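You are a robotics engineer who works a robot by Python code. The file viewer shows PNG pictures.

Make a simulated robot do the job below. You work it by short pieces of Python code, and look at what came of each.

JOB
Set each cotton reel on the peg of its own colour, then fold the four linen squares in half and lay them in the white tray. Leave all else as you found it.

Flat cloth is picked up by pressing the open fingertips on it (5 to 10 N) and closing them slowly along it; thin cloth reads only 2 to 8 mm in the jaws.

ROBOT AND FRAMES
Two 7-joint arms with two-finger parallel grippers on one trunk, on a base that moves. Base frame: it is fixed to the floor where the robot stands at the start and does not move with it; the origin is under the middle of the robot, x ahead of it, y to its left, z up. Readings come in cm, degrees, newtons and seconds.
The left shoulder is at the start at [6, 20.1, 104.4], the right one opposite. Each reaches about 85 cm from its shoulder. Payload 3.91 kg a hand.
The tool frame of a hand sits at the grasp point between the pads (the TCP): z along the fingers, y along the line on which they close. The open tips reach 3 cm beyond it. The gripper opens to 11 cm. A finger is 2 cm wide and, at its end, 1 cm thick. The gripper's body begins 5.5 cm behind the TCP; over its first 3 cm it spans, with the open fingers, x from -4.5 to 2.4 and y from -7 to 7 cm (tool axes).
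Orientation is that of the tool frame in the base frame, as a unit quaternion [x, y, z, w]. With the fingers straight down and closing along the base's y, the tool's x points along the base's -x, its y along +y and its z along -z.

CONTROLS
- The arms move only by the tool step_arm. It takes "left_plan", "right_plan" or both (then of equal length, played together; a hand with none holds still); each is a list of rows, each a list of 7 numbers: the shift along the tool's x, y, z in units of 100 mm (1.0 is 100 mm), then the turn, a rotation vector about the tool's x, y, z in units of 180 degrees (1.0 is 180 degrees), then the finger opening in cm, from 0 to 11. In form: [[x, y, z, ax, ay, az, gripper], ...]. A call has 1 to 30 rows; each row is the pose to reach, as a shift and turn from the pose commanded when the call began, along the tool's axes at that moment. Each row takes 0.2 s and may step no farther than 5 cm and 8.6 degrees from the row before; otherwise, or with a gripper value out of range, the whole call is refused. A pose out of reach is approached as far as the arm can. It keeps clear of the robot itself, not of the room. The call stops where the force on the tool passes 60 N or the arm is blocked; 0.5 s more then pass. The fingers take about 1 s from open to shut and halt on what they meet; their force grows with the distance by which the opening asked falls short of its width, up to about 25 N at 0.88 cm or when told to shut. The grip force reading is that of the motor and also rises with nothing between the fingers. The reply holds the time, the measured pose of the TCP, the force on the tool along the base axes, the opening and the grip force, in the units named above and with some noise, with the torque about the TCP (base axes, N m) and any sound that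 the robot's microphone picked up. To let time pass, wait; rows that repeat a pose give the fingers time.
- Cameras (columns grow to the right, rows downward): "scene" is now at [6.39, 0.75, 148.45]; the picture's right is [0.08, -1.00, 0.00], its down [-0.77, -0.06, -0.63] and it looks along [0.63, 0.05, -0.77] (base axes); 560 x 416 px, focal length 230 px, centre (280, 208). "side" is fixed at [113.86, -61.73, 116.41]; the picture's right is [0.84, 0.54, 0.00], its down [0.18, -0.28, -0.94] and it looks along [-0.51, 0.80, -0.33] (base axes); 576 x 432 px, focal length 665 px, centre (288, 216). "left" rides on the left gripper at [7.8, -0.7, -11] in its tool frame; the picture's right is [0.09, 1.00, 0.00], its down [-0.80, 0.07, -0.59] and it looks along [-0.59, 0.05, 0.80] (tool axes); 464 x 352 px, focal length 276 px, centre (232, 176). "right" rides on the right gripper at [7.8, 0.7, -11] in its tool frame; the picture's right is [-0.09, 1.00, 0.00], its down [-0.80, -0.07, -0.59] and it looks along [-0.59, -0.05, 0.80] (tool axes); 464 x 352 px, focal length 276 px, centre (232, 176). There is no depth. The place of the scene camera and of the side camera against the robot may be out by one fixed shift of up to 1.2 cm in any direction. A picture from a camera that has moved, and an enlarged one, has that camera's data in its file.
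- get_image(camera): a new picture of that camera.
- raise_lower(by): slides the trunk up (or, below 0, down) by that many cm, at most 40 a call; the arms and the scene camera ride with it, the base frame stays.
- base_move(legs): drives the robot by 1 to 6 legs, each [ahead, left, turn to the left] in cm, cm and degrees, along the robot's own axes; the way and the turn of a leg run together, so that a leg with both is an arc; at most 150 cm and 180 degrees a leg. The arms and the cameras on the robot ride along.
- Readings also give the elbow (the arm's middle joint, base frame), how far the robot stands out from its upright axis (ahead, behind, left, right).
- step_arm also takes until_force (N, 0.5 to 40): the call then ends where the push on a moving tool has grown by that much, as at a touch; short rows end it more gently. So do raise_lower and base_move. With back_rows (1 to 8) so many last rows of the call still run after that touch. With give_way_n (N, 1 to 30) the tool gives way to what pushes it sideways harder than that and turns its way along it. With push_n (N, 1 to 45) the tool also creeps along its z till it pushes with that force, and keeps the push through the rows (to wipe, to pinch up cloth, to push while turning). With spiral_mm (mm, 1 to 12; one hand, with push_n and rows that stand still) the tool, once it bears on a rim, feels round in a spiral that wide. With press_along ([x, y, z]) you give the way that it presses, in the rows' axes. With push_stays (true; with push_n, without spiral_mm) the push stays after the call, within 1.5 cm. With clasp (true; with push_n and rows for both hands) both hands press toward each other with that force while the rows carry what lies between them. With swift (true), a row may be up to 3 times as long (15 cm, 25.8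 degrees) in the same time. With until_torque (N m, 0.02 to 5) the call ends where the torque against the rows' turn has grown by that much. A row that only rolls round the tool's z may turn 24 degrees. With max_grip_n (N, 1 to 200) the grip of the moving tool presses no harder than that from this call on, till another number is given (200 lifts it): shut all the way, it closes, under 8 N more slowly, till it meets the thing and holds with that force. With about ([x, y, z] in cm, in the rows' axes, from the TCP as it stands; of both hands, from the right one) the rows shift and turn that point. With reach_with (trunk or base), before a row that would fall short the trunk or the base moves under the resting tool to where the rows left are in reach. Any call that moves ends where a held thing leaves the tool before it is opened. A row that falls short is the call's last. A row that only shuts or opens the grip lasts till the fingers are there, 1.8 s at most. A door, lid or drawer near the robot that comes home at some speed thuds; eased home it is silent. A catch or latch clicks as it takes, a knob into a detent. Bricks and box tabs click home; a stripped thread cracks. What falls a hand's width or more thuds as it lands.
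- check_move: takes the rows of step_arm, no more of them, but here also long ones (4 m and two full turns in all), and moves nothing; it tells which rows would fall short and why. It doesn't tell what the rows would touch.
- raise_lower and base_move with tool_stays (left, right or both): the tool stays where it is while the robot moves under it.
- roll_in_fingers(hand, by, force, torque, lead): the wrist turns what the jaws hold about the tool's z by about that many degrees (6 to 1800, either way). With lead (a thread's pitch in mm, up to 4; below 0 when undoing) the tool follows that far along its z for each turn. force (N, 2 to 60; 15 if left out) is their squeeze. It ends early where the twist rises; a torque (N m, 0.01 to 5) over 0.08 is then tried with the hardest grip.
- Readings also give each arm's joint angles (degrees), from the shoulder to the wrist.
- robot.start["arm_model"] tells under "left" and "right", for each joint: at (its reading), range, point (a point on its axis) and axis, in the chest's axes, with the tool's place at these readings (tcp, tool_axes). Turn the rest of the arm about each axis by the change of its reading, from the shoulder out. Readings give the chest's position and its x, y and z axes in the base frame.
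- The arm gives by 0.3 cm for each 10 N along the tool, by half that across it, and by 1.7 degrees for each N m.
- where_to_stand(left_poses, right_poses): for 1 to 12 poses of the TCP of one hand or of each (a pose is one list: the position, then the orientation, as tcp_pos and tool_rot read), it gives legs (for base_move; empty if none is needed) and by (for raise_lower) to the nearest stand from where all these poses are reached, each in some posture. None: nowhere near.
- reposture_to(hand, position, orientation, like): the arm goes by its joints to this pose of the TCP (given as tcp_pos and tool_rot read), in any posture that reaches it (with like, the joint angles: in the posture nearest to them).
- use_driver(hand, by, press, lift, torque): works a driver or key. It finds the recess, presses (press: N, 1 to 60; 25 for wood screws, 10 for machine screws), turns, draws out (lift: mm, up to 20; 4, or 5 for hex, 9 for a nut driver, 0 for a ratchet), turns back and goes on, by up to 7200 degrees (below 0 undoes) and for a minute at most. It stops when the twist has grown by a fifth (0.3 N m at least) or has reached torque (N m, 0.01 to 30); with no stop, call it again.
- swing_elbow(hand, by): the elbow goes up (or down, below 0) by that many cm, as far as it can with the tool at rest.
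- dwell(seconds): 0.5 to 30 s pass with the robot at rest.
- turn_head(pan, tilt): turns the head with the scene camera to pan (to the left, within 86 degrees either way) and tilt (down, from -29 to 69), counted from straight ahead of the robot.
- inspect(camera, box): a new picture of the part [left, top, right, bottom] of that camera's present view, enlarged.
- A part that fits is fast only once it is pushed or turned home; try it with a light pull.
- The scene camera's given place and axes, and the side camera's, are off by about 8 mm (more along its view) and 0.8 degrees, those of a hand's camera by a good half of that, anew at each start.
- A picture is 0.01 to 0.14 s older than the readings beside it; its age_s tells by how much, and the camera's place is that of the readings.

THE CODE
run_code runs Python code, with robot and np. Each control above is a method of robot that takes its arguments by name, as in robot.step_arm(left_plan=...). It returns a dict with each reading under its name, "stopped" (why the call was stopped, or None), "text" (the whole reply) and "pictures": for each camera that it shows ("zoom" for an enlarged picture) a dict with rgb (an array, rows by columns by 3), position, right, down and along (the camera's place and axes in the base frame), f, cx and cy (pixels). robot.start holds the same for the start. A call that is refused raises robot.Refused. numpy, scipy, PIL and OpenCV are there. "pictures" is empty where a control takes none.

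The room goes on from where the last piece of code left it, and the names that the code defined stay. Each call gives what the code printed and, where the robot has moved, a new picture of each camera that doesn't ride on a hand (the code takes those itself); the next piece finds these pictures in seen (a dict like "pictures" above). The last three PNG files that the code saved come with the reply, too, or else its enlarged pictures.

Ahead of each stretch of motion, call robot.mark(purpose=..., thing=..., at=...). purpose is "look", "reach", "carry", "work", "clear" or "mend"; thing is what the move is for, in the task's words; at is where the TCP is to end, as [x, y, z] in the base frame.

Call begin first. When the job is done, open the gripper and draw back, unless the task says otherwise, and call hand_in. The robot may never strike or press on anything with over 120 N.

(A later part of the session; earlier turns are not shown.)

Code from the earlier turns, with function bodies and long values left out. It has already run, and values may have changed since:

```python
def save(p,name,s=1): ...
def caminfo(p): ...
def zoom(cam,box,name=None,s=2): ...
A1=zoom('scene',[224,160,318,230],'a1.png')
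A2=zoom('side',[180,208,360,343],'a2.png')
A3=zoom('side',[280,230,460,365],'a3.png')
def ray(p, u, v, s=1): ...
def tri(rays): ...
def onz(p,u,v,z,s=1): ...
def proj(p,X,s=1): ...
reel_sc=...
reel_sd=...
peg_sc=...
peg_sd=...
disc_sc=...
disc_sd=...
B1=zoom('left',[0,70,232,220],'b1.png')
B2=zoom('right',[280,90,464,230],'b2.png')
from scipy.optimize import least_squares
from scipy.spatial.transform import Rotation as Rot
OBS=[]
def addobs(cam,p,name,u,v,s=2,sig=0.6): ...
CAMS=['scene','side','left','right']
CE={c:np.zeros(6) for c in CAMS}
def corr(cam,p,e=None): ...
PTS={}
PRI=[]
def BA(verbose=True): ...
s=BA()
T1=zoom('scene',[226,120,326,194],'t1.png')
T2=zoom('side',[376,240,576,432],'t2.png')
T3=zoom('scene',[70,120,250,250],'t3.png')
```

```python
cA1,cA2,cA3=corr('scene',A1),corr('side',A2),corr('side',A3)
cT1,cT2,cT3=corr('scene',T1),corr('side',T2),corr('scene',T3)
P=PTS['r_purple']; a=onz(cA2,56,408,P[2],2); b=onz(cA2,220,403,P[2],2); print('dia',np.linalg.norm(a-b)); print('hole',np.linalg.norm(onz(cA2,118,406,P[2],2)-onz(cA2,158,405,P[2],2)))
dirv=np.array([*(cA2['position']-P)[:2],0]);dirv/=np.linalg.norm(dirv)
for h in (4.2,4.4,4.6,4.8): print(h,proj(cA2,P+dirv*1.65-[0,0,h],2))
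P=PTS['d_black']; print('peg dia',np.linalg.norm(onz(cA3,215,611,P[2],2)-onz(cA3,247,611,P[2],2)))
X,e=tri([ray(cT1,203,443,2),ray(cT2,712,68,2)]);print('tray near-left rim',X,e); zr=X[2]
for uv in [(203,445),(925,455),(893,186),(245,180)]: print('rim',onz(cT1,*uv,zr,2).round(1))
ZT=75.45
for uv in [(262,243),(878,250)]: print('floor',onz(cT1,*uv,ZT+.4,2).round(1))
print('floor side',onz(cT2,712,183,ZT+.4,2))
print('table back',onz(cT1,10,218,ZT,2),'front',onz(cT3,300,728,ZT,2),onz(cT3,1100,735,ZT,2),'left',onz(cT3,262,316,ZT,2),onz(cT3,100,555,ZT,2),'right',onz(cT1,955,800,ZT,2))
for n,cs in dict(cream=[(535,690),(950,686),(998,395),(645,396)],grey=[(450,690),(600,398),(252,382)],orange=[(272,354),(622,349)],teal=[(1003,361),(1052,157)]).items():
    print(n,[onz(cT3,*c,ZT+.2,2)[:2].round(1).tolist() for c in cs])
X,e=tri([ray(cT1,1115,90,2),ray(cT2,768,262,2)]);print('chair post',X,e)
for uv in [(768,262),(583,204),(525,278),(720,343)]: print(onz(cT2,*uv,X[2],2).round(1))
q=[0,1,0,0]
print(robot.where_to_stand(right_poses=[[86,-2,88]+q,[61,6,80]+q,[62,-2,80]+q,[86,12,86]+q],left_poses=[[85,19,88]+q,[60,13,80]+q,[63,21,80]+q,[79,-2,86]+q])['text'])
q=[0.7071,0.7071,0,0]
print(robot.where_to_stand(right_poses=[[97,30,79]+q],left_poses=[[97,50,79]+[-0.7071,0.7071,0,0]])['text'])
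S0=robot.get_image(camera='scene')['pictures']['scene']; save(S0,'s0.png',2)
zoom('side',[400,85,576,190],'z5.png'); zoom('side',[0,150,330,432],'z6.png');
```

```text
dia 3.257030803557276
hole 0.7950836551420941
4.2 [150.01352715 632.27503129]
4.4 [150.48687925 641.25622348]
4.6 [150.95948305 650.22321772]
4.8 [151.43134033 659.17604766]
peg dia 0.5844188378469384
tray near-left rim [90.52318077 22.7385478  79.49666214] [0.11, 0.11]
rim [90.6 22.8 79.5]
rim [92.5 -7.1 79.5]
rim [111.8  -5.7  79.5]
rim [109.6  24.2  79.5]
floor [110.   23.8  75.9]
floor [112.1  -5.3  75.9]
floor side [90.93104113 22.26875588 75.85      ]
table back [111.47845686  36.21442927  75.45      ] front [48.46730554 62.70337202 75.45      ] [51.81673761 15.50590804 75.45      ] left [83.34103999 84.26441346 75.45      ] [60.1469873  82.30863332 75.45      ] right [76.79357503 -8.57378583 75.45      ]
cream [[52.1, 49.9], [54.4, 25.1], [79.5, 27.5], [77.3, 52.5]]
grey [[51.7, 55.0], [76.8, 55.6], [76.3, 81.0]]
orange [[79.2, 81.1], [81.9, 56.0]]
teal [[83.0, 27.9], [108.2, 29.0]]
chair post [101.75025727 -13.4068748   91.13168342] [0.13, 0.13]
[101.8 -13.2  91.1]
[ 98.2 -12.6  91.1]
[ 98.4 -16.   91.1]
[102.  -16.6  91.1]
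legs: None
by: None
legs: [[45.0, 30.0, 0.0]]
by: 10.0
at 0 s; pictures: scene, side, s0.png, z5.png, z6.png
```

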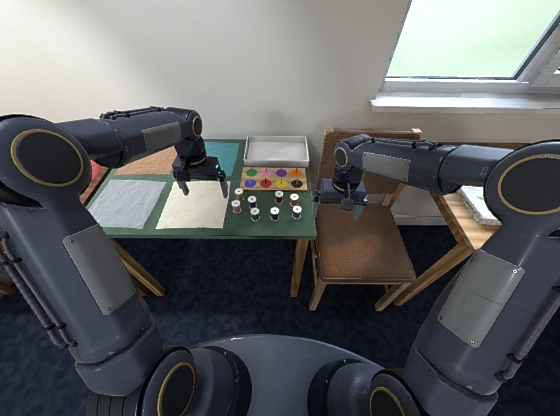

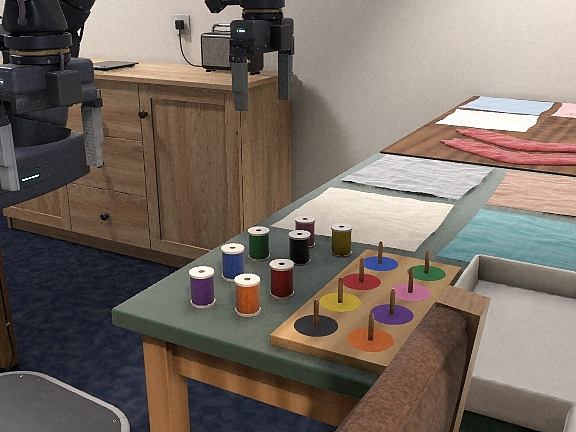

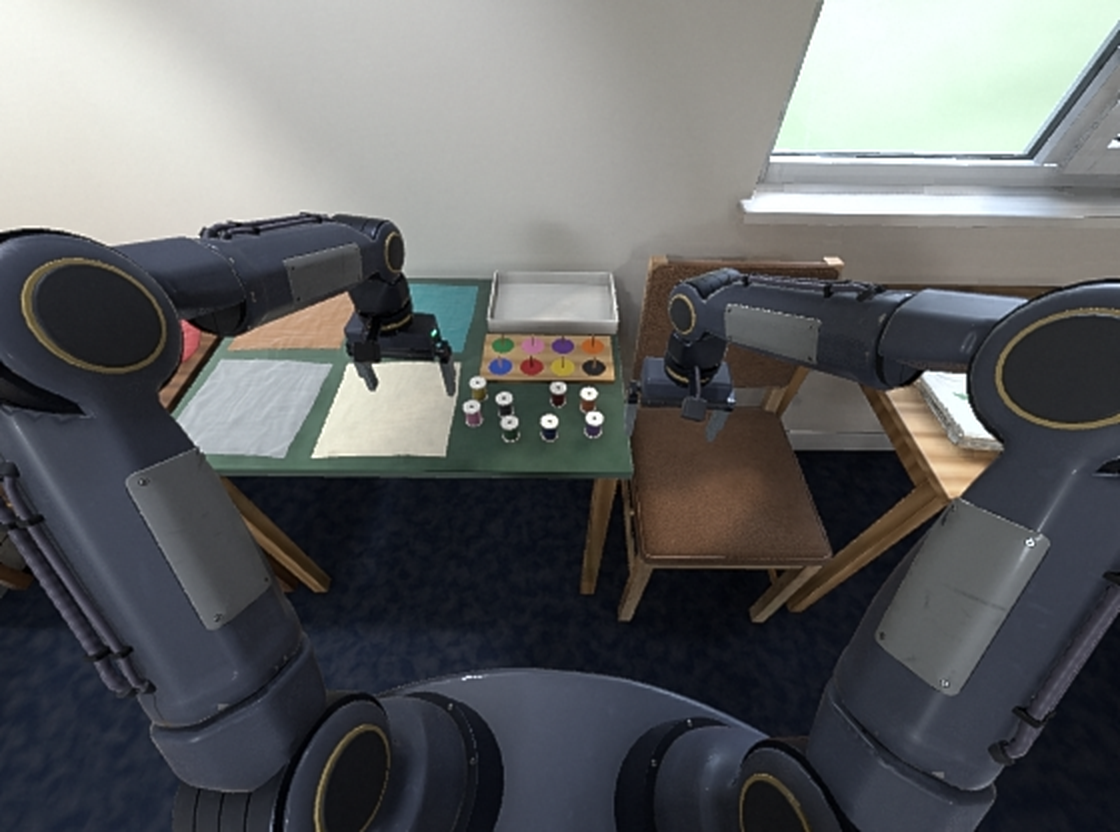

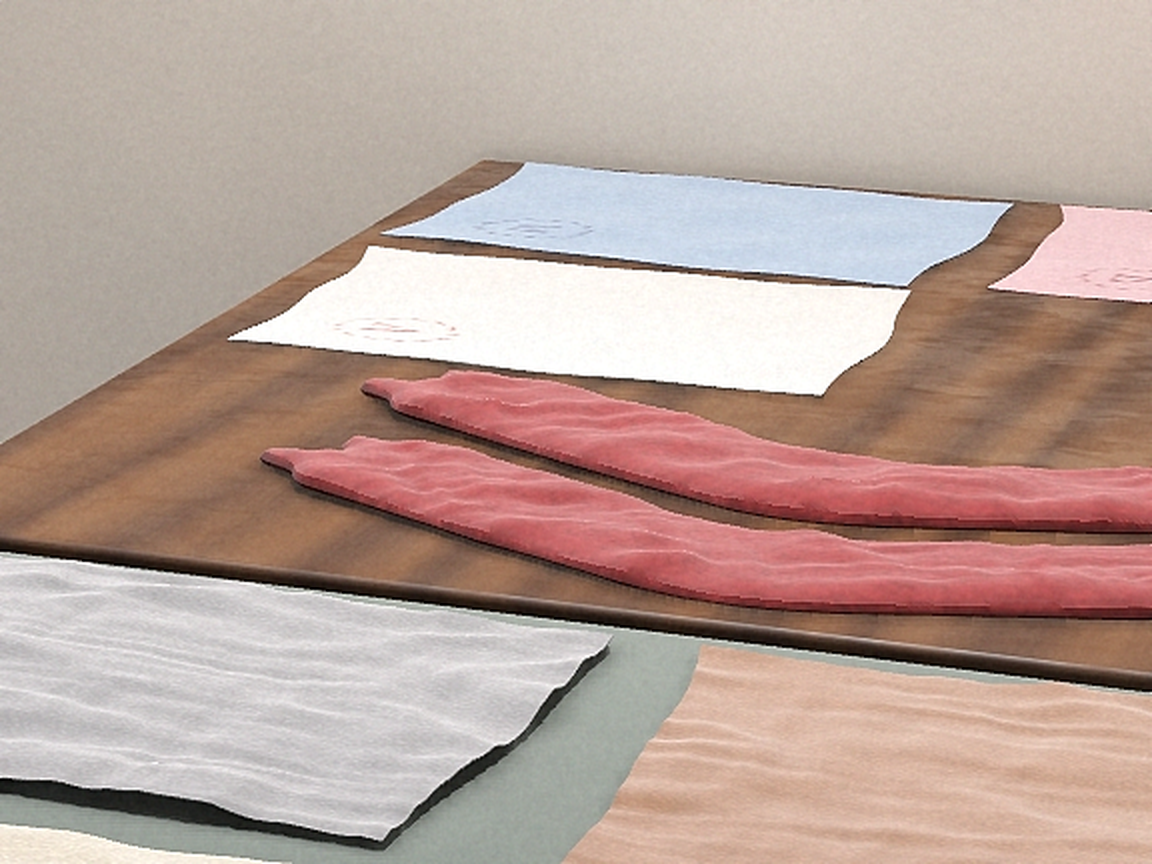

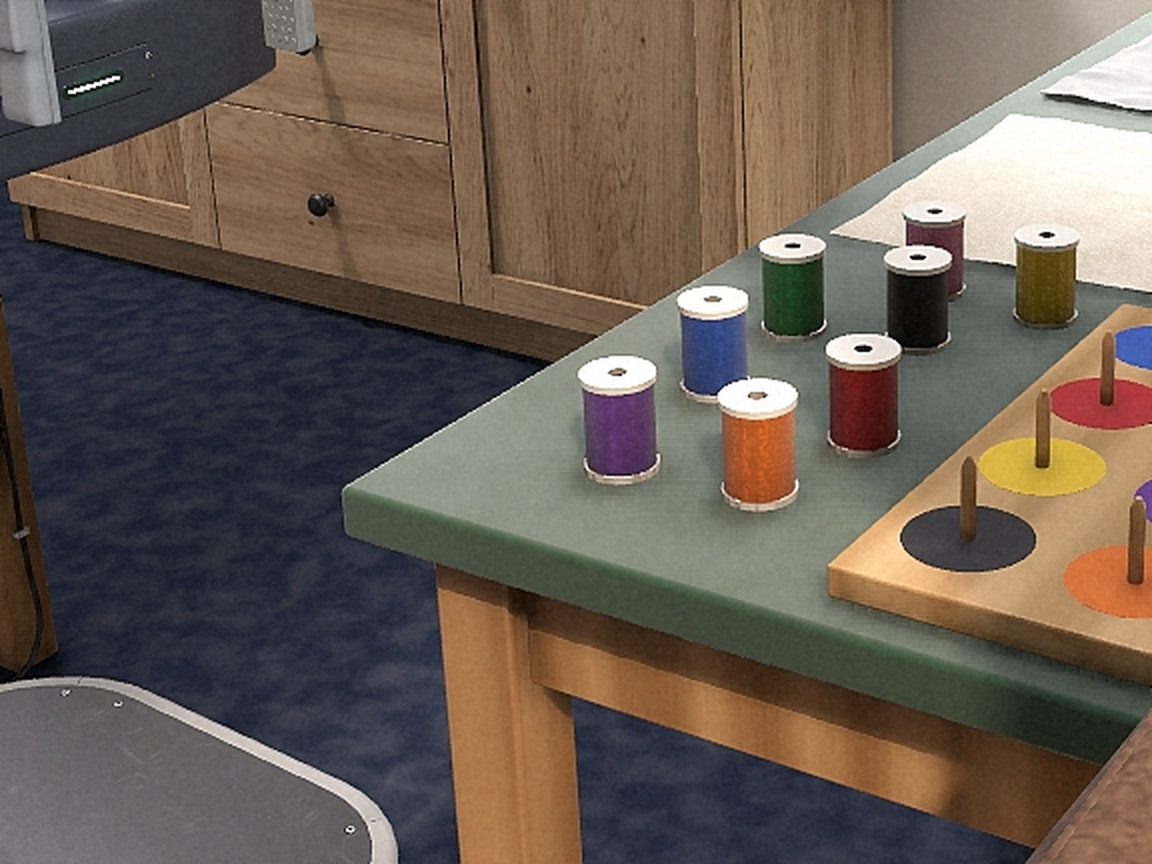

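```python
Z6=zoom('side',[0,150,330,432]); cZ6=corr('side',Z6); cS0=corr('scene',S0)
for z in (15,20,25,30,35):
    print(z,[onz(cZ6,*uv,z,2)[:2].round(1).tolist() for uv in [(0,683),(75,678),(130,688),(340,780),(390,830)]])
for z in (80,85,88,92): print('chest front',z,onz(cS0,540,668,z,2).round(1),onz(cS0,380,692,z,2).round(1),onz(cS0,750,735,z,2).round(1))
print('legs',[onz(cS0,*uv,0,2)[:2].round(1).tolist() for uv in [(582,592),(595,594),(330,591),(315,592),(620,620),(632,620)]])
def onx(p,u,v,x,s=1):
    o,d=ray(p,u,v,s); return o+d*(x-o[0])/d[0]
for x in (5,10,15,20): print('chest low',x,onx(cZ6,0,175,x,2).round(1),onx(cZ6,200,103,x,2).round(1),onx(cZ6,275,65,x,2).round(1))
q=[0,1,0,0]
print(robot.where_to_stand(right_poses=[[86,-2,88]+q,[61,6,81]+q,[62,-2,81]+q,[85,19,88]+q,[63,21,81]+q,[60,13,81]+q])['text'])
print(robot.where_to_stand(right_poses=[[86,-2,88]+q,[85,19,88]+q])['text'])
print(robot.where_to_stand(right_poses=[[86,-2,88]+q,[85,5,88]+q,[62,-2,81]+q],left_poses=[[85,19,88]+q,[85,12,88]+q,[63,21,81]+q])['text'])
zoom('side',[0,0,200,220],'z7.png');
```

```text
15 [[-35.8, 26.5], [-30.9, 30.5], [-25.4, 32.1], [0.3, 32.5], [8.5, 30.0]]
20 [[-28.4, 22.0], [-23.7, 25.9], [-18.5, 27.4], [6.0, 27.8], [13.8, 25.4]]
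25 [[-20.9, 17.6], [-16.4, 21.3], [-11.5, 22.7], [11.6, 23.1], [19.1, 20.8]]
30 [[-13.4, 13.2], [-9.2, 16.7], [-4.6, 18.0], [17.3, 18.4], [24.3, 16.2]]
35 [[-5.9, 8.8], [-2.0, 12.1], [2.4, 13.3], [23.0, 13.6], [29.6, 11.6]]
chest front 80 [19.5  3.5 80. ] [15.2 23.6 80. ] [ 14.2 -22.9  80. ]
chest front 85 [18.6  3.3 85. ] [14.6 21.9 85. ] [ 13.6 -21.1  85. ]
chest front 88 [18.   3.2 88. ] [14.3 20.9 88. ] [ 13.3 -20.1  88. ]
chest front 92 [17.3  3.  92. ] [13.8 19.5 92. ] [ 12.9 -18.7  92. ]
legs [[56.7, -4.3], [56.4, -8.4], [50.9, 75.0], [50.2, 79.5], [49.2, -16.2], [49.5, -19.9]]
chest low 5 [ 5.   8.  75.2] [ 5.  23.2 75.8] [ 5.  29.8 76.9]
chest low 10 [10.   4.8 77. ] [10.  19.3 77.6] [10.  25.6 78.6]
chest low 15 [15.   1.6 78.8] [15.  15.4 79.4] [15.  21.4 80.4]
chest low 20 [20.  -1.6 80.7] [20.  11.5 81.2] [20.  17.2 82.1]
legs: [[30.0, 22.5, 0.0]]
by: 0.0
legs: [[30.0, 22.5, 0.0]]
by: 0.0
legs: [[30.0, 15.0, 0.0]]
by: 0.0
at 0 s; pictures: scene, side, z7.png
```

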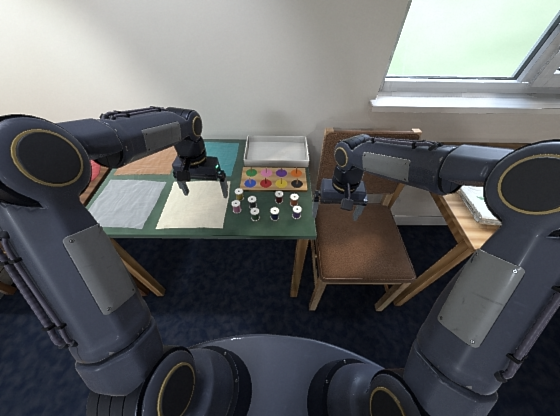

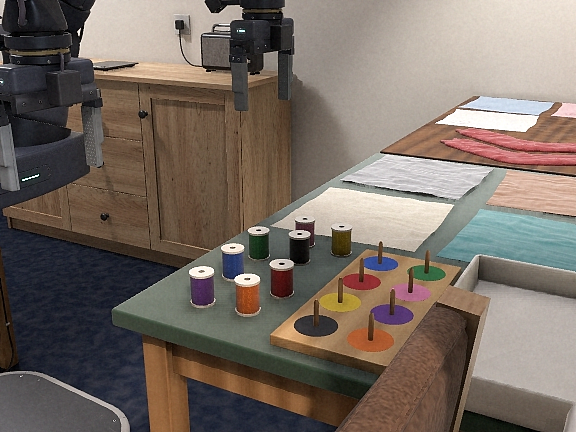

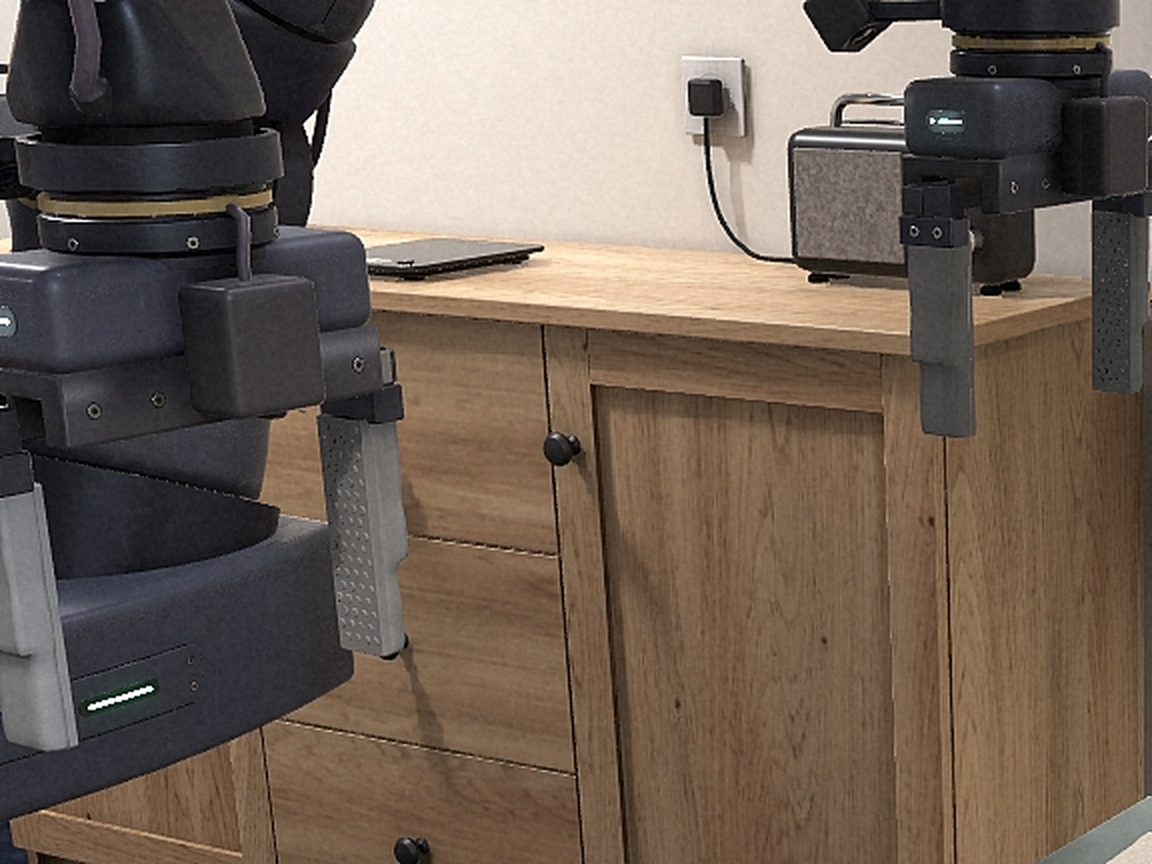

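```python
ST={}
def upd(r):
    for k,v in r.items():
        if k not in('pictures','text'): ST[k]=v
    return r
upd(robot.start)
def pose(h): return np.array(ST[h+'_tcp_pos'],float),Rot.from_quat(ST[h+'_tool_rot'])
def show(r,hands=('left','right')):
    print('t',r.get('time'),'stopped',r.get('stopped'),'base',r.get('robot x, y, heading'),'chest z',r.get('chest position',[0,0,0])[2])
    for h in hands:
        R=Rot.from_quat(r[h+'_tool_rot']).as_matrix()
        print(' ',h,r[h+'_tcp_pos'],'x',R[:,0].round(3),'z',R[:,2].round(3),'F',r[h+'_ft_force'],'gap',r[h+'_finger_gap'],'gf',r[h+'_grasp_force'],'q',r[h+'_joint angles'])
    known=('time','left_','right_','trunk travel','robot x','stands out','chest ','head pan')
    for l in r['text'].split('\n'):
        if l and not l.startswith(known): print('  >',l)
def down(yaw): return Rot.from_euler('z',yaw,degrees=True)*Rot.from_quat([0,1,0,0])
robot.mark(purpose='reach',thing='blue cotton reel',at=[74.5,13.5,96.5])
r=upd(robot.base_move(legs=[[24.8,22.2,4]])); show(r)
R1=zoom('right',[0,0,464,352],'r1.png')
R1z=zoom('right',[120,0,380,200],'r1z.png')
```

```text
t 2.5 stopped None base [24.03, 23.11, 4.1] chest z 104.41
  left [74.57, 52.69, 99.45] x [-0.998 -0.066  0.   ] z [ 0.    -0.002 -1.   ] F [0.0, 0.2, 0.1] gap 11.0 gf 0.0 q [-0.8, 31.3, -1.5, 81.5, -20.8, 68.1, 7.4]
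  right [74.33, 13.57, 96.53] x [-0.998 -0.068  0.004] z [-0.004 -0.    -1.   ] F [0.1, 0.1, 0.1] gap 11.0 gf 0.1 q [-7.5, 35.5, 9.8, 90.3, -28.1, 63.4, 30.5]
at 2 s; pictures: scene, side, r1.png, r1z.png
```

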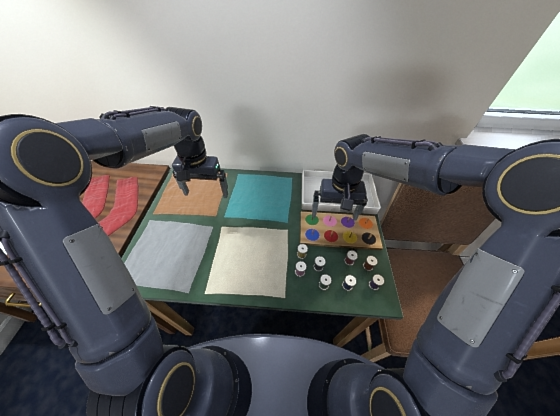

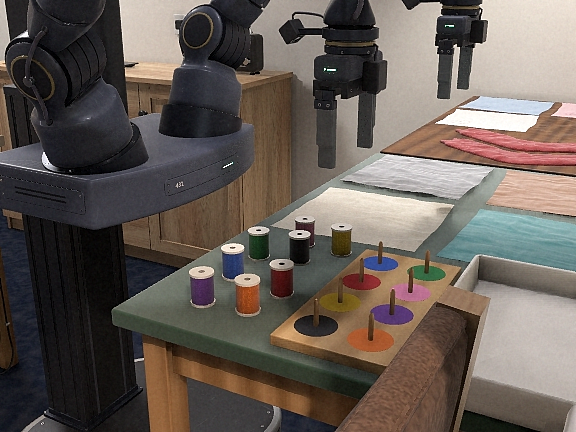

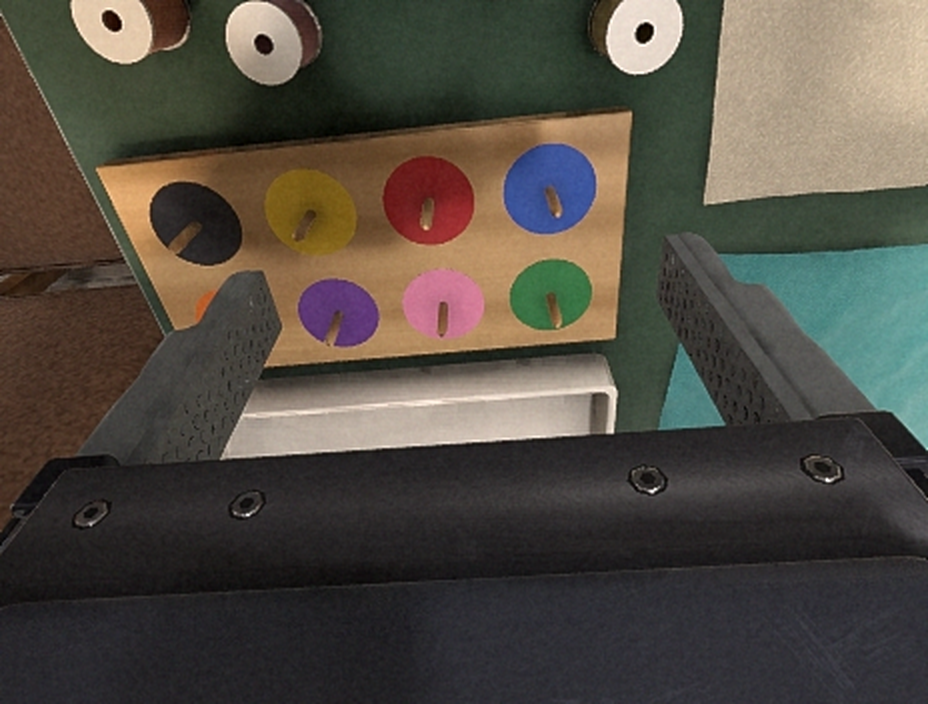

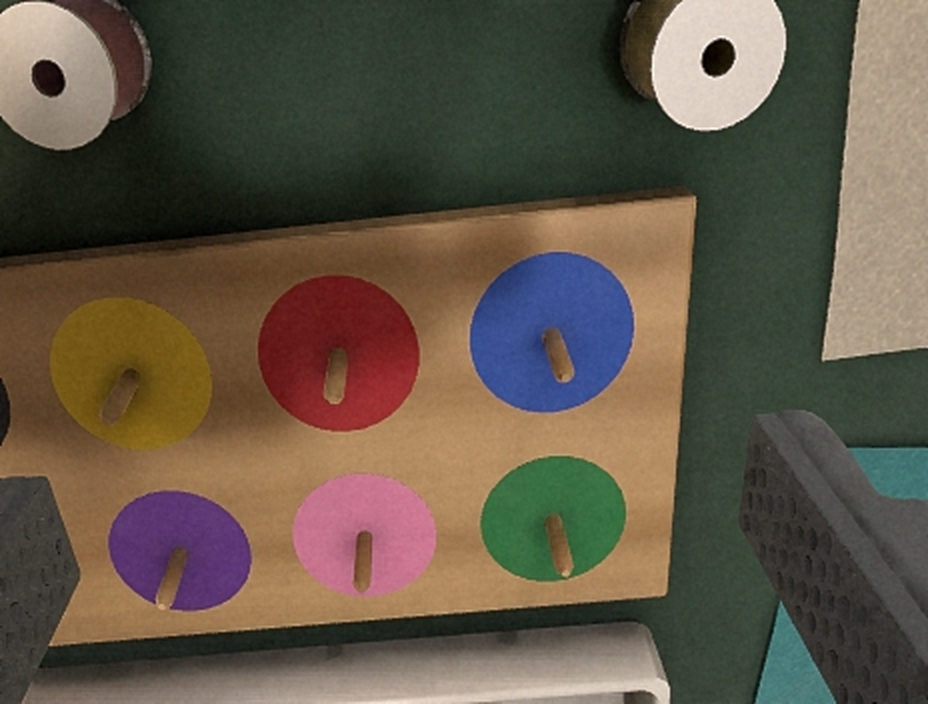

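```python
C1=zoom('scene',[286,208,402,296],'c1.png')
C2=zoom('side',[300,100,400,175],'c2.png')
C3=zoom('scene',[118,164,308,305],'c3.png')
cC1=corr('scene',C1); cR1=corr('right',R1); cR1z=corr('right',R1z); cC2=corr('side',C2)
for k in reel_sc: print(k,proj(cC1,PTS['r_'+k],2).round(1),proj(cC1,PTS['p_'+k],2).round(1),proj(cC1,PTS['d_'+k],2).round(1),'|',proj(cR1,PTS['r_'+k],2).round(1),proj(cR1z,PTS['p_'+k],2).round(1),proj(cR1z,PTS['d_'+k],2).round(1))
p,R=pose('right'); P1,Rr1=p,R
for sx in(-1,1):
    for y in(-6.5,-5.5,5.5,6.5): print(sx,y,proj(cC2,p+R.apply([sx,y,3]),2).round(1),proj(cR1,p+R.apply([sx,y,3]),2).round(1))
```

```text
yellow [172.9 379. ] [640.9 224.6] [618.5 273.3] | [642.5  37.4] [106.1 422.9] [131.4 378.8]
pink [158.2 547.5] [444.5  68.2] [429. 119.] | [ 671.7 -166.4] [359.3 592.1] [362.6 539.5]
black [339.2 498.6] [825.9 237.1] [797.7 285.3] | [505.5 -68. ] [-113.9  442.3] [-70.2 397.2]
green [392.9 674.1] [271.   57.4] [260.6 108.4] | [ 451.1 -293.4] [562.8 576. ] [550.2 524. ]
blue [626.7 681.5] [274.9 200.5] [263.9 249.6] | [ 232.4 -247.4] [563.3 381.9] [549.  340.3]
red [643.  442.4] [457.6 212.7] [440.9 261.5] | [264.4  46.3] [331.2 402.5] [337.4 359.7]
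orange [829.4 494.3] [794.   90.5] [768.1 141.1] | [113.  22.] [-33.  622.8] [ -0.2 568.8]
purple [890.6 675.2] [618.6  79.3] [597.9 130. ] | [   8.1 -179.8] [161.1 607.7] [179.4 554.3]
-1 -6.5 [349.9 759.7] [251.8 329.2]
-1 -5.5 [389.9 737.9] [284.6 326.7]
-1 5.5 [781.8 523.6] [660.2 297.2]
-1 6.5 [813.6 506.2] [695.8 294.4]
1 -6.5 [181.4 735.9] [228.7 269.6]
1 -5.5 [222.6 714.6] [263.9 266.6]
1 5.5 [627.2 504.7] [669.2 232.3]
1 6.5 [660.1 487.6] [707.7 229. ]
at 2 s; pictures: c1.png, c2.png, c3.png
```

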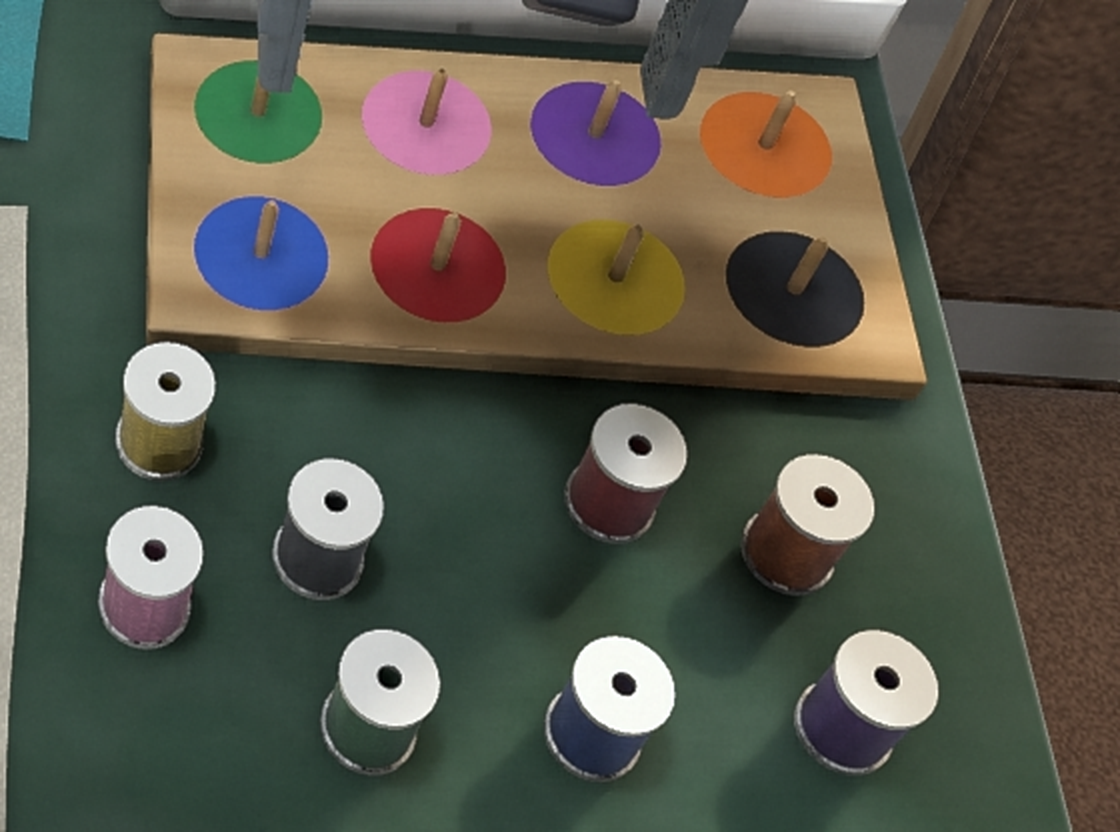

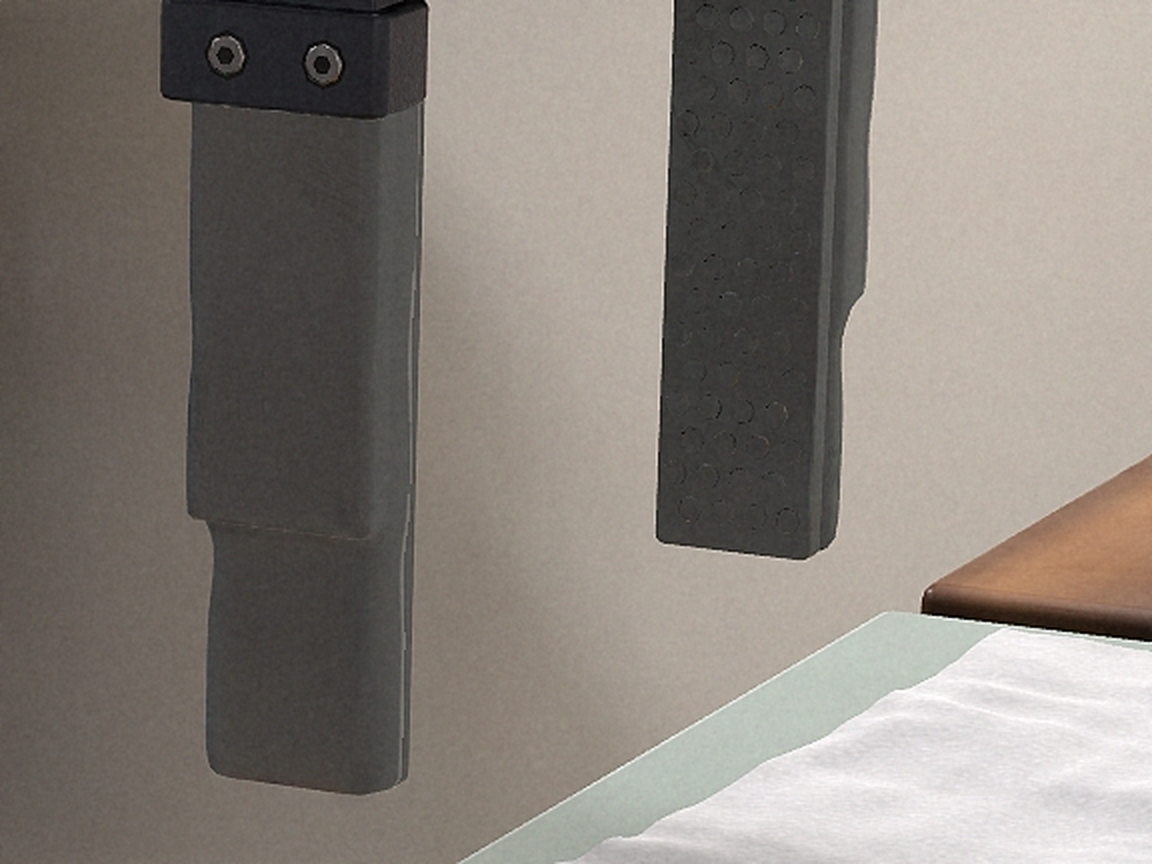

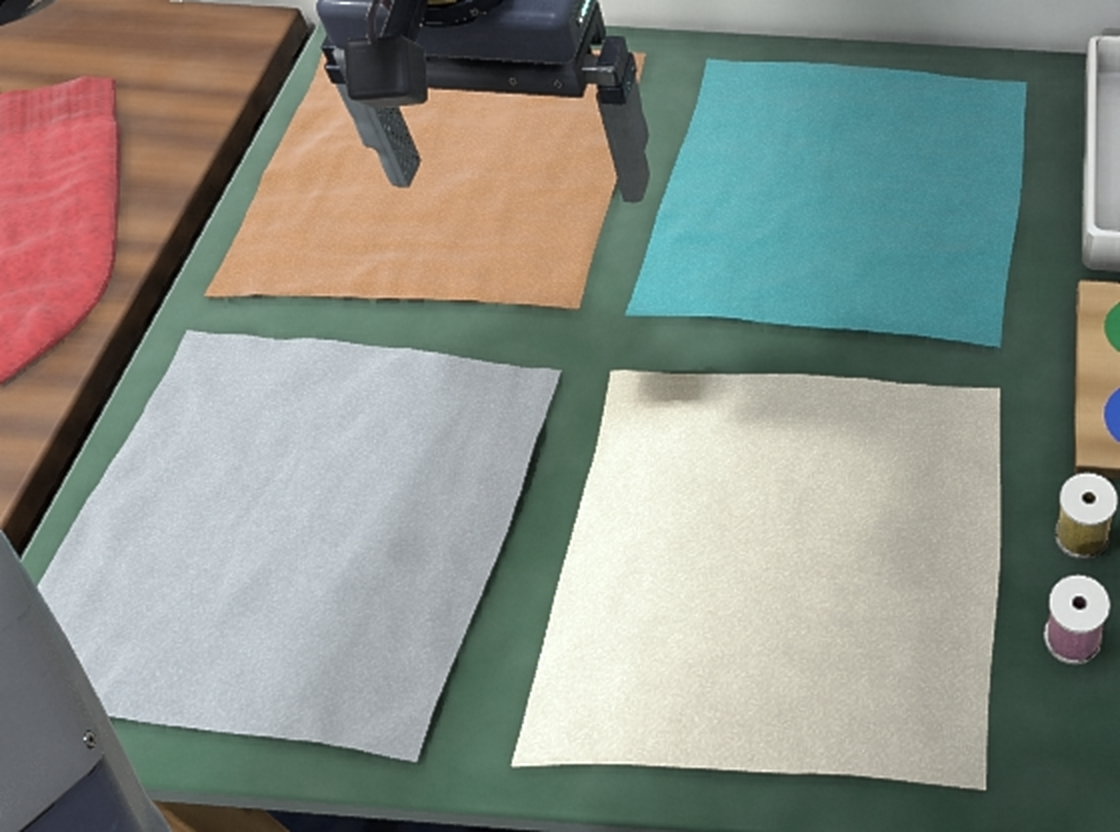

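```python
for k,uv in dict(yellow=(169.5,381.5),pink=(154.5,550),black=(336,501),green=(389.5,677),blue=(624,683.5),red=(639.5,445),orange=(826,496.5),purple=(887,677.5)).items(): addobs('scene',C1,'r_'+k,*uv)
for k,uv in dict(pink=(442,72),purple=(615.5,83),orange=(791,94),blue=(271.5,204),red=(454.5,216),yellow=(638,228),black=(823,241)).items(): addobs('scene',C1,'p_'+k,*uv,sig=1)
for k,uv in dict(green=(258.5,111),pink=(427,122),purple=(596,133),orange=(766,144),blue=(261.5,252.5),red=(438.5,264.5),yellow=(616,276.5),black=(795,288.5)).items(): addobs('scene',C1,'d_'+k,*uv)
addobs('right',R1,'r_orange',112,19.5); addobs('right',R1z,'r_red',48.5,77.5); addobs('right',R1z,'r_yellow',718,58)
for k,uv in dict(blue=(565.5,376),red=(333,398),yellow=(108,417),green=(566.5,572),pink=(361.5,587),purple=(163,604)).items(): addobs('right',R1z,'p_'+k,*uv,sig=1)
for k,uv in dict(blue=(552,334),red=(339,355),yellow=(132,375),green=(553.5,519.5),pink=(364.5,536),purple=(180.5,551.5)).items(): addobs('right',R1z,'d_'+k,*uv,sig=1)
for n,t,uvs,uvh in [('f1',[1,5.5,3],(657,543),(756,415)),('f2',[-1,5.5,3],(811,561),(740,524)),('f3',[-1,-5.5,3],(408,780),(80,578)),('f4',[1,-5.5,3],None,(49,477))]:
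    X=P1+Rr1.apply(t); PRI.append((n,X,0.05)); PTS[n]=X.copy()
    if uvs: addobs('side',C2,n,*uvs,sig=1.5)
    addobs('right',R1z,n,*uvh,sig=1.2)
s=BA()
rr=s.fun[:2*len(OBS)].reshape(-1,2)
for o,e in zip(OBS,rr):
    if np.abs(e).max()>1.5: print(o[0],o[2],e.round(1))
```

```text
cost 27.6887363209677 n 278
scene [ 0.25 -0.29  0.12 -0.07  0.49 -0.37]
side [ 0.01  0.89  0.63 -0.42 -0.26  0.06]
left [ 0.21  0.03 -1.01  0.09 -0.19 -0.35]
right [ 0.01 -0.02  0.01 -0.07  0.03  0.1 ]
d_red [78.05 11.52 77.34] [0.05 0.05 0.05]
f1 [72.96 19.06 93.51] [0.03 0.04 0.04]
f2 [74.93 19.18 93.5 ] [0.03 0.04 0.04]
f3 [75.68  8.06 93.53] [0.04 0.04 0.04]
f4 [73.72  7.98 93.56] [0.04 0.04 0.05]
p_black [79.06 -2.02 80.7 ] [0.06 0.06 0.05]
p_blue [77.54 18.3  80.71] [0.05 0.05 0.05]
p_green [84.32 18.82 80.72] [0.05 0.06 0.05]
p_orange [85.83 -1.5  80.72] [0.06 0.06 0.05]
p_pink [84.82 12.04 80.71] [0.05 0.06 0.05]
p_purple [85.33  5.28 80.71] [0.05 0.06 0.05]
p_red [78.05 11.52 80.71] [0.05 0.06 0.05]
p_yellow [78.55  4.77 80.71] [0.05 0.06 0.05]
r_black [65.92 15.44 80.34] [0.05 0.06 0.04]
r_blue [60.89  6.01 80.34] [0.05 0.06 0.04]
r_green [59.98 13.51 80.34] [0.05 0.06 0.04]
r_orange [68.64 -1.19 80.34] [0.05 0.06 0.04]
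r_pink [63.21 21.4  80.34] [0.05 0.06 0.04]
r_purple [62.38 -2.47 80.34] [0.05 0.05 0.04]
r_red [69.67  5.05 80.34] [0.05 0.05 0.04]
r_yellow [69.65 21.43 80.35] [0.05 0.05 0.04]
at 2 s; pictures: none, as the robot has not moved
```

```python
from scipy.spatial.transform import Slerp
GRIP={'left':11.0,'right':11.0}
def dense(pts,rad=3.0,n=12):
    pts=[np.array(p,float) for p in pts]; out=[pts[0]]
    for i in range(1,len(pts)-1):
        a,b,c=pts[i-1],pts[i],pts[i+1]
        la,lc=np.linalg.norm(b-a),np.linalg.norm(c-b)
        rr=rad[i-1] if hasattr(rad,'__len__') else rad
        ra=min(rr,la*(0.5 if i>1 else 1)); rc=min(rr,lc*(0.5 if i<len(pts)-2 else 1))
        p0=b+(a-b)/max(la,1e-9)*ra; p2=b+(c-b)/max(lc,1e-9)*rc
        for t in np.linspace(0,1,n): out.append((1-t)**2*p0+2*t*(1-t)*b+t*t*p2)
    out.append(pts[-1]); return np.array(out)
def profile(n,ramp=2.5,rampend=None):
    rampend=ramp if rampend is None else rampend
    k=np.arange(n)+0.5; v=np.minimum(1,np.minimum(k/ramp,(n-k)/rampend)); return np.cumsum(v)/v.sum()
def path(h,way,R1=None,g1=None,rad=3.0,v=3.6,w=7.0,n=None,rspan=(0,1),gspan=(0,1),ramp=2.5,rampend=None,start=None):
    p0,R0=pose(h) if start is None else start[:2]; g0=GRIP[h] if start is None else start[2]
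    R1=R0 if R1 is None else R1; g1=g0 if g1 is None else g1
    D=dense([p0]+list(way),rad); S=np.r_[0,np.cumsum(np.linalg.norm(np.diff(D,axis=0),axis=1))]
    rv=(R0.inv()*R1).as_rotvec(); ang=np.degrees(np.linalg.norm(rv))
    if n is None:
        n=2
        while True:
            d=np.diff(np.r_[0,profile(n,ramp,rampend)]).max()
            if d*S[-1]<=v and d*ang/(rspan[1]-rspan[0])<=w: break
            n+=1
    out=[]
    for f in profile(n,ramp,rampend):
        p=np.array([np.interp(f*S[-1],S,D[:,i]) for i in range(3)])
        fr=np.clip((f-rspan[0])/(rspan[1]-rspan[0]),0,1); fg=np.clip((f-gspan[0])/(gspan[1]-gspan[0]),0,1)
        out.append((p,R0*Rot.from_rotvec(rv*fr),g0+(g1-g0)*fg))
    return out
def rows(h,poses,base=None):
    p0,R0=pose(h) if base is None else base
    return [[*(R0.inv().apply(p-p0)/10),*((R0.inv()*R).as_rotvec()/np.pi),float(np.clip(g,0,11))] for p,R,g in poses]
def run(left=None,right=None,quiet=False,**kw):
    a={}
    if left is not None: a['left_plan']=[[float(x) for x in r] for r in rows('left',left)]
    if right is not None: a['right_plan']=[[float(x) for x in r] for r in rows('right',right)]
    r=upd(robot.step_arm(**a,**kw))
    if left is not None: GRIP['left']=left[-1][2]
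    if right is not None: GRIP['right']=right[-1][2]
    if not quiet: show(r,[h for h,x in(('left',left),('right',right)) if x is not None])
    return r
def check(left=None,right=None):
    a={}
    if left is not None: a['left_plan']=[[float(x) for x in r] for r in rows('left',left)]
    if right is not None: a['right_plan']=[[float(x) for x in r] for r in rows('right',right)]
    print(robot.check_move(**a)['text'])
ZT=75.95; ZG=79.9; RD=down(4.1); OPEN=5.2
P=PTS['r_blue']
pl=path('right',[[P[0],P[1],88],[P[0],P[1],85]],RD,OPEN,gspan=(0,0.6))
check(right=pl); print(len(pl))
robot.mark(purpose='reach',thing='blue cotton reel',at=[float(P[0]),float(P[1]),ZG])
r=run(right=pl)
H1=zoom('right',[110,10,370,207],'h1.png'); cH=corr('right',H1)
for k in reel_sc: print(k,proj(cH,PTS['r_'+k],2).round(1))
```

```text
every row is in reach
8
t 5.2 stopped None base [24.04, 23.12, 4.1] chest z 104.41
  right [60.75, 6.02, 85.06] x [-0.998 -0.07   0.002] z [-0.002 -0.    -1.   ] F [0.2, 0.3, 0.3] gap 5.24 gf 0.0 q [-2.0, 29.6, -0.2, 126.2, -40.7, 31.5, 38.1]
  > right joints allow a turn about the tool's z of: [230.0, -230.0]
yellow [1123.1  766.1]
pink [1256.   525.9]
black [900.5 643.1]
green [876.8 373.5]
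blue [435.7 430.5]
red [401.4 777.6]
orange [120.8 749.7]
purple [-18.7 511.7]
at 5 s; pictures: scene, side, h1.png
```

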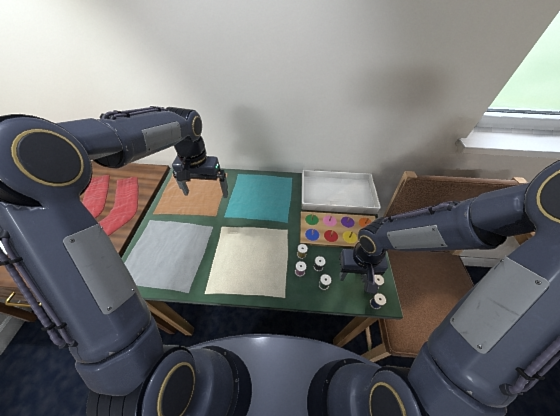

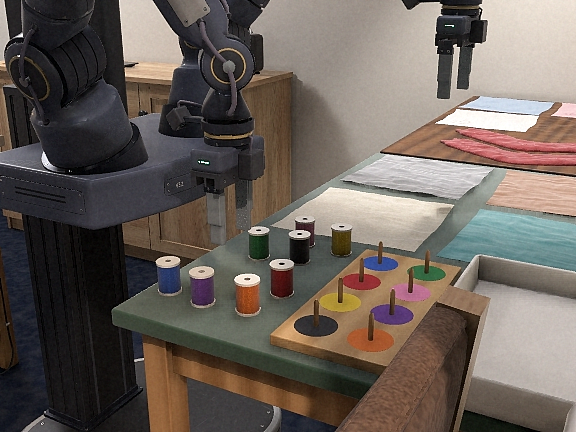

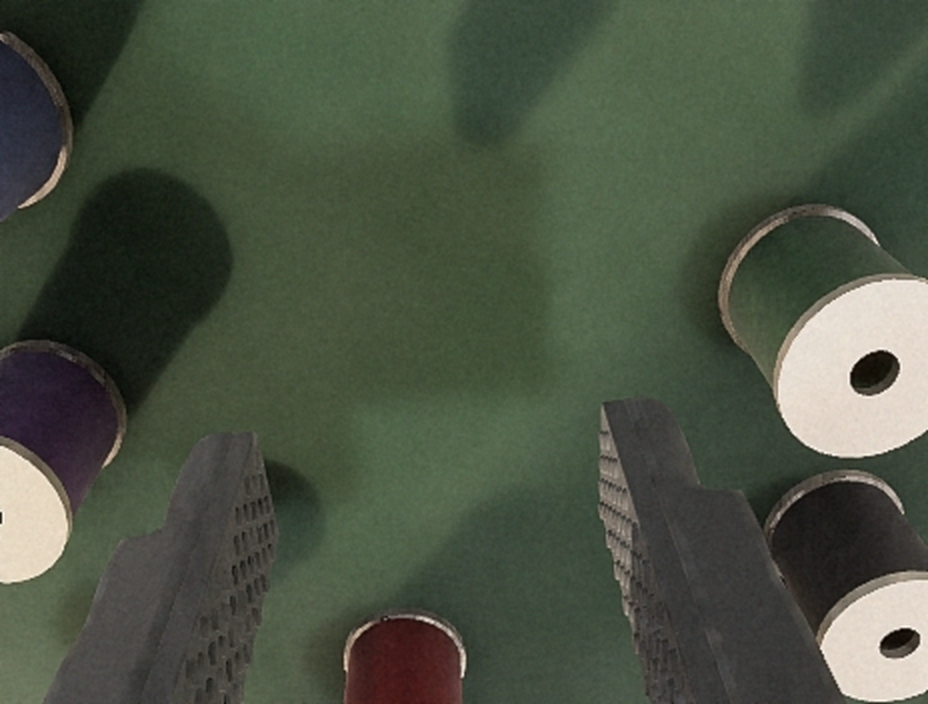

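```python
print(r['text'])
H2=zoom('right',[0,0,232,176],'h2.png'); D2=zoom('side',[140,208,360,343],'d2.png'); D1=zoom('scene',[286,208,410,320],'d1.png')
cD2=corr('side',D2); cD1=corr('scene',D1)
for k in reel_sc: print(k,proj(cD2,PTS['r_'+k],2).round(1),proj(cD1,PTS['r_'+k],2).round(1),proj(cD1,PTS['d_'+k],2).round(1))
```

```text
time: 5.2
left_tcp_pos: [74.55, 52.66, 99.46]
left_tool_rot: [-0.033, 0.999, 0.0, 0.0]
left_ft_force: [0.1, 0.1, 0.0]
left_ft_torque: [-0.01, 0.01, 0.0]
left_finger_gap: 11.0
left_grasp_force: 0.0
left_joint angles: [-0.8, 31.4, -1.5, 81.5, -20.8, 68.2, 7.4]
left_elbow: [45.4, 54.5, 131.6]
right_tcp_pos: [60.75, 6.02, 85.06]
right_tool_rot: [-0.035, 0.999, 0.0, -0.001]
right_ft_force: [0.2, 0.3, 0.3]
right_ft_torque: [-0.04, 0.03, 0.0]
right_finger_gap: 5.24
right_grasp_force: 0.0
right_joint angles: [-2.0, 29.6, -0.2, 126.2, -40.7, 31.5, 38.1]
right_elbow: [48.5, -4.9, 132.3]
right joints allow a turn about the tool's z of: [230.0, -230.0]
trunk travel left (down, up): [-48.8, 10.2]
robot x, y, heading: [24.04, 23.12, 4.1]
stands out: [57.0, 29.0, 36.0, 36.0]
chest position: [24.06, 23.13, 104.41]
chest axes: [[0.9977, 0.0684, -0.0019], [-0.0684, 0.9977, -0.0001], [0.0019, 0.0002, 1.0]]
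head pan, tilt: [4.5, 50.6]
yellow [1056.3  176. ] [223.4 299.7] [573.5 216.7]
pink [864.  135.6] [211.5 431.8] [424.9  95.6]
black [835.4 214.4] [353.7 393.4] [714.4 226.1]
green [621.  194.6] [395.6 531.2] [292.5  87.1]
blue [485.6 286.3] [579.6 536.6] [295.  198.1]
red [742.8 370.6] [592.5 349.1] [434.1 207.4]
orange [561.5 450.4] [738.9 389.9] [691.4 112.8]
purple [322.3 410.6] [786.6 531.8] [557.6 104.1]
at 5 s; pictures: h2.png, d2.png, d1.png
```

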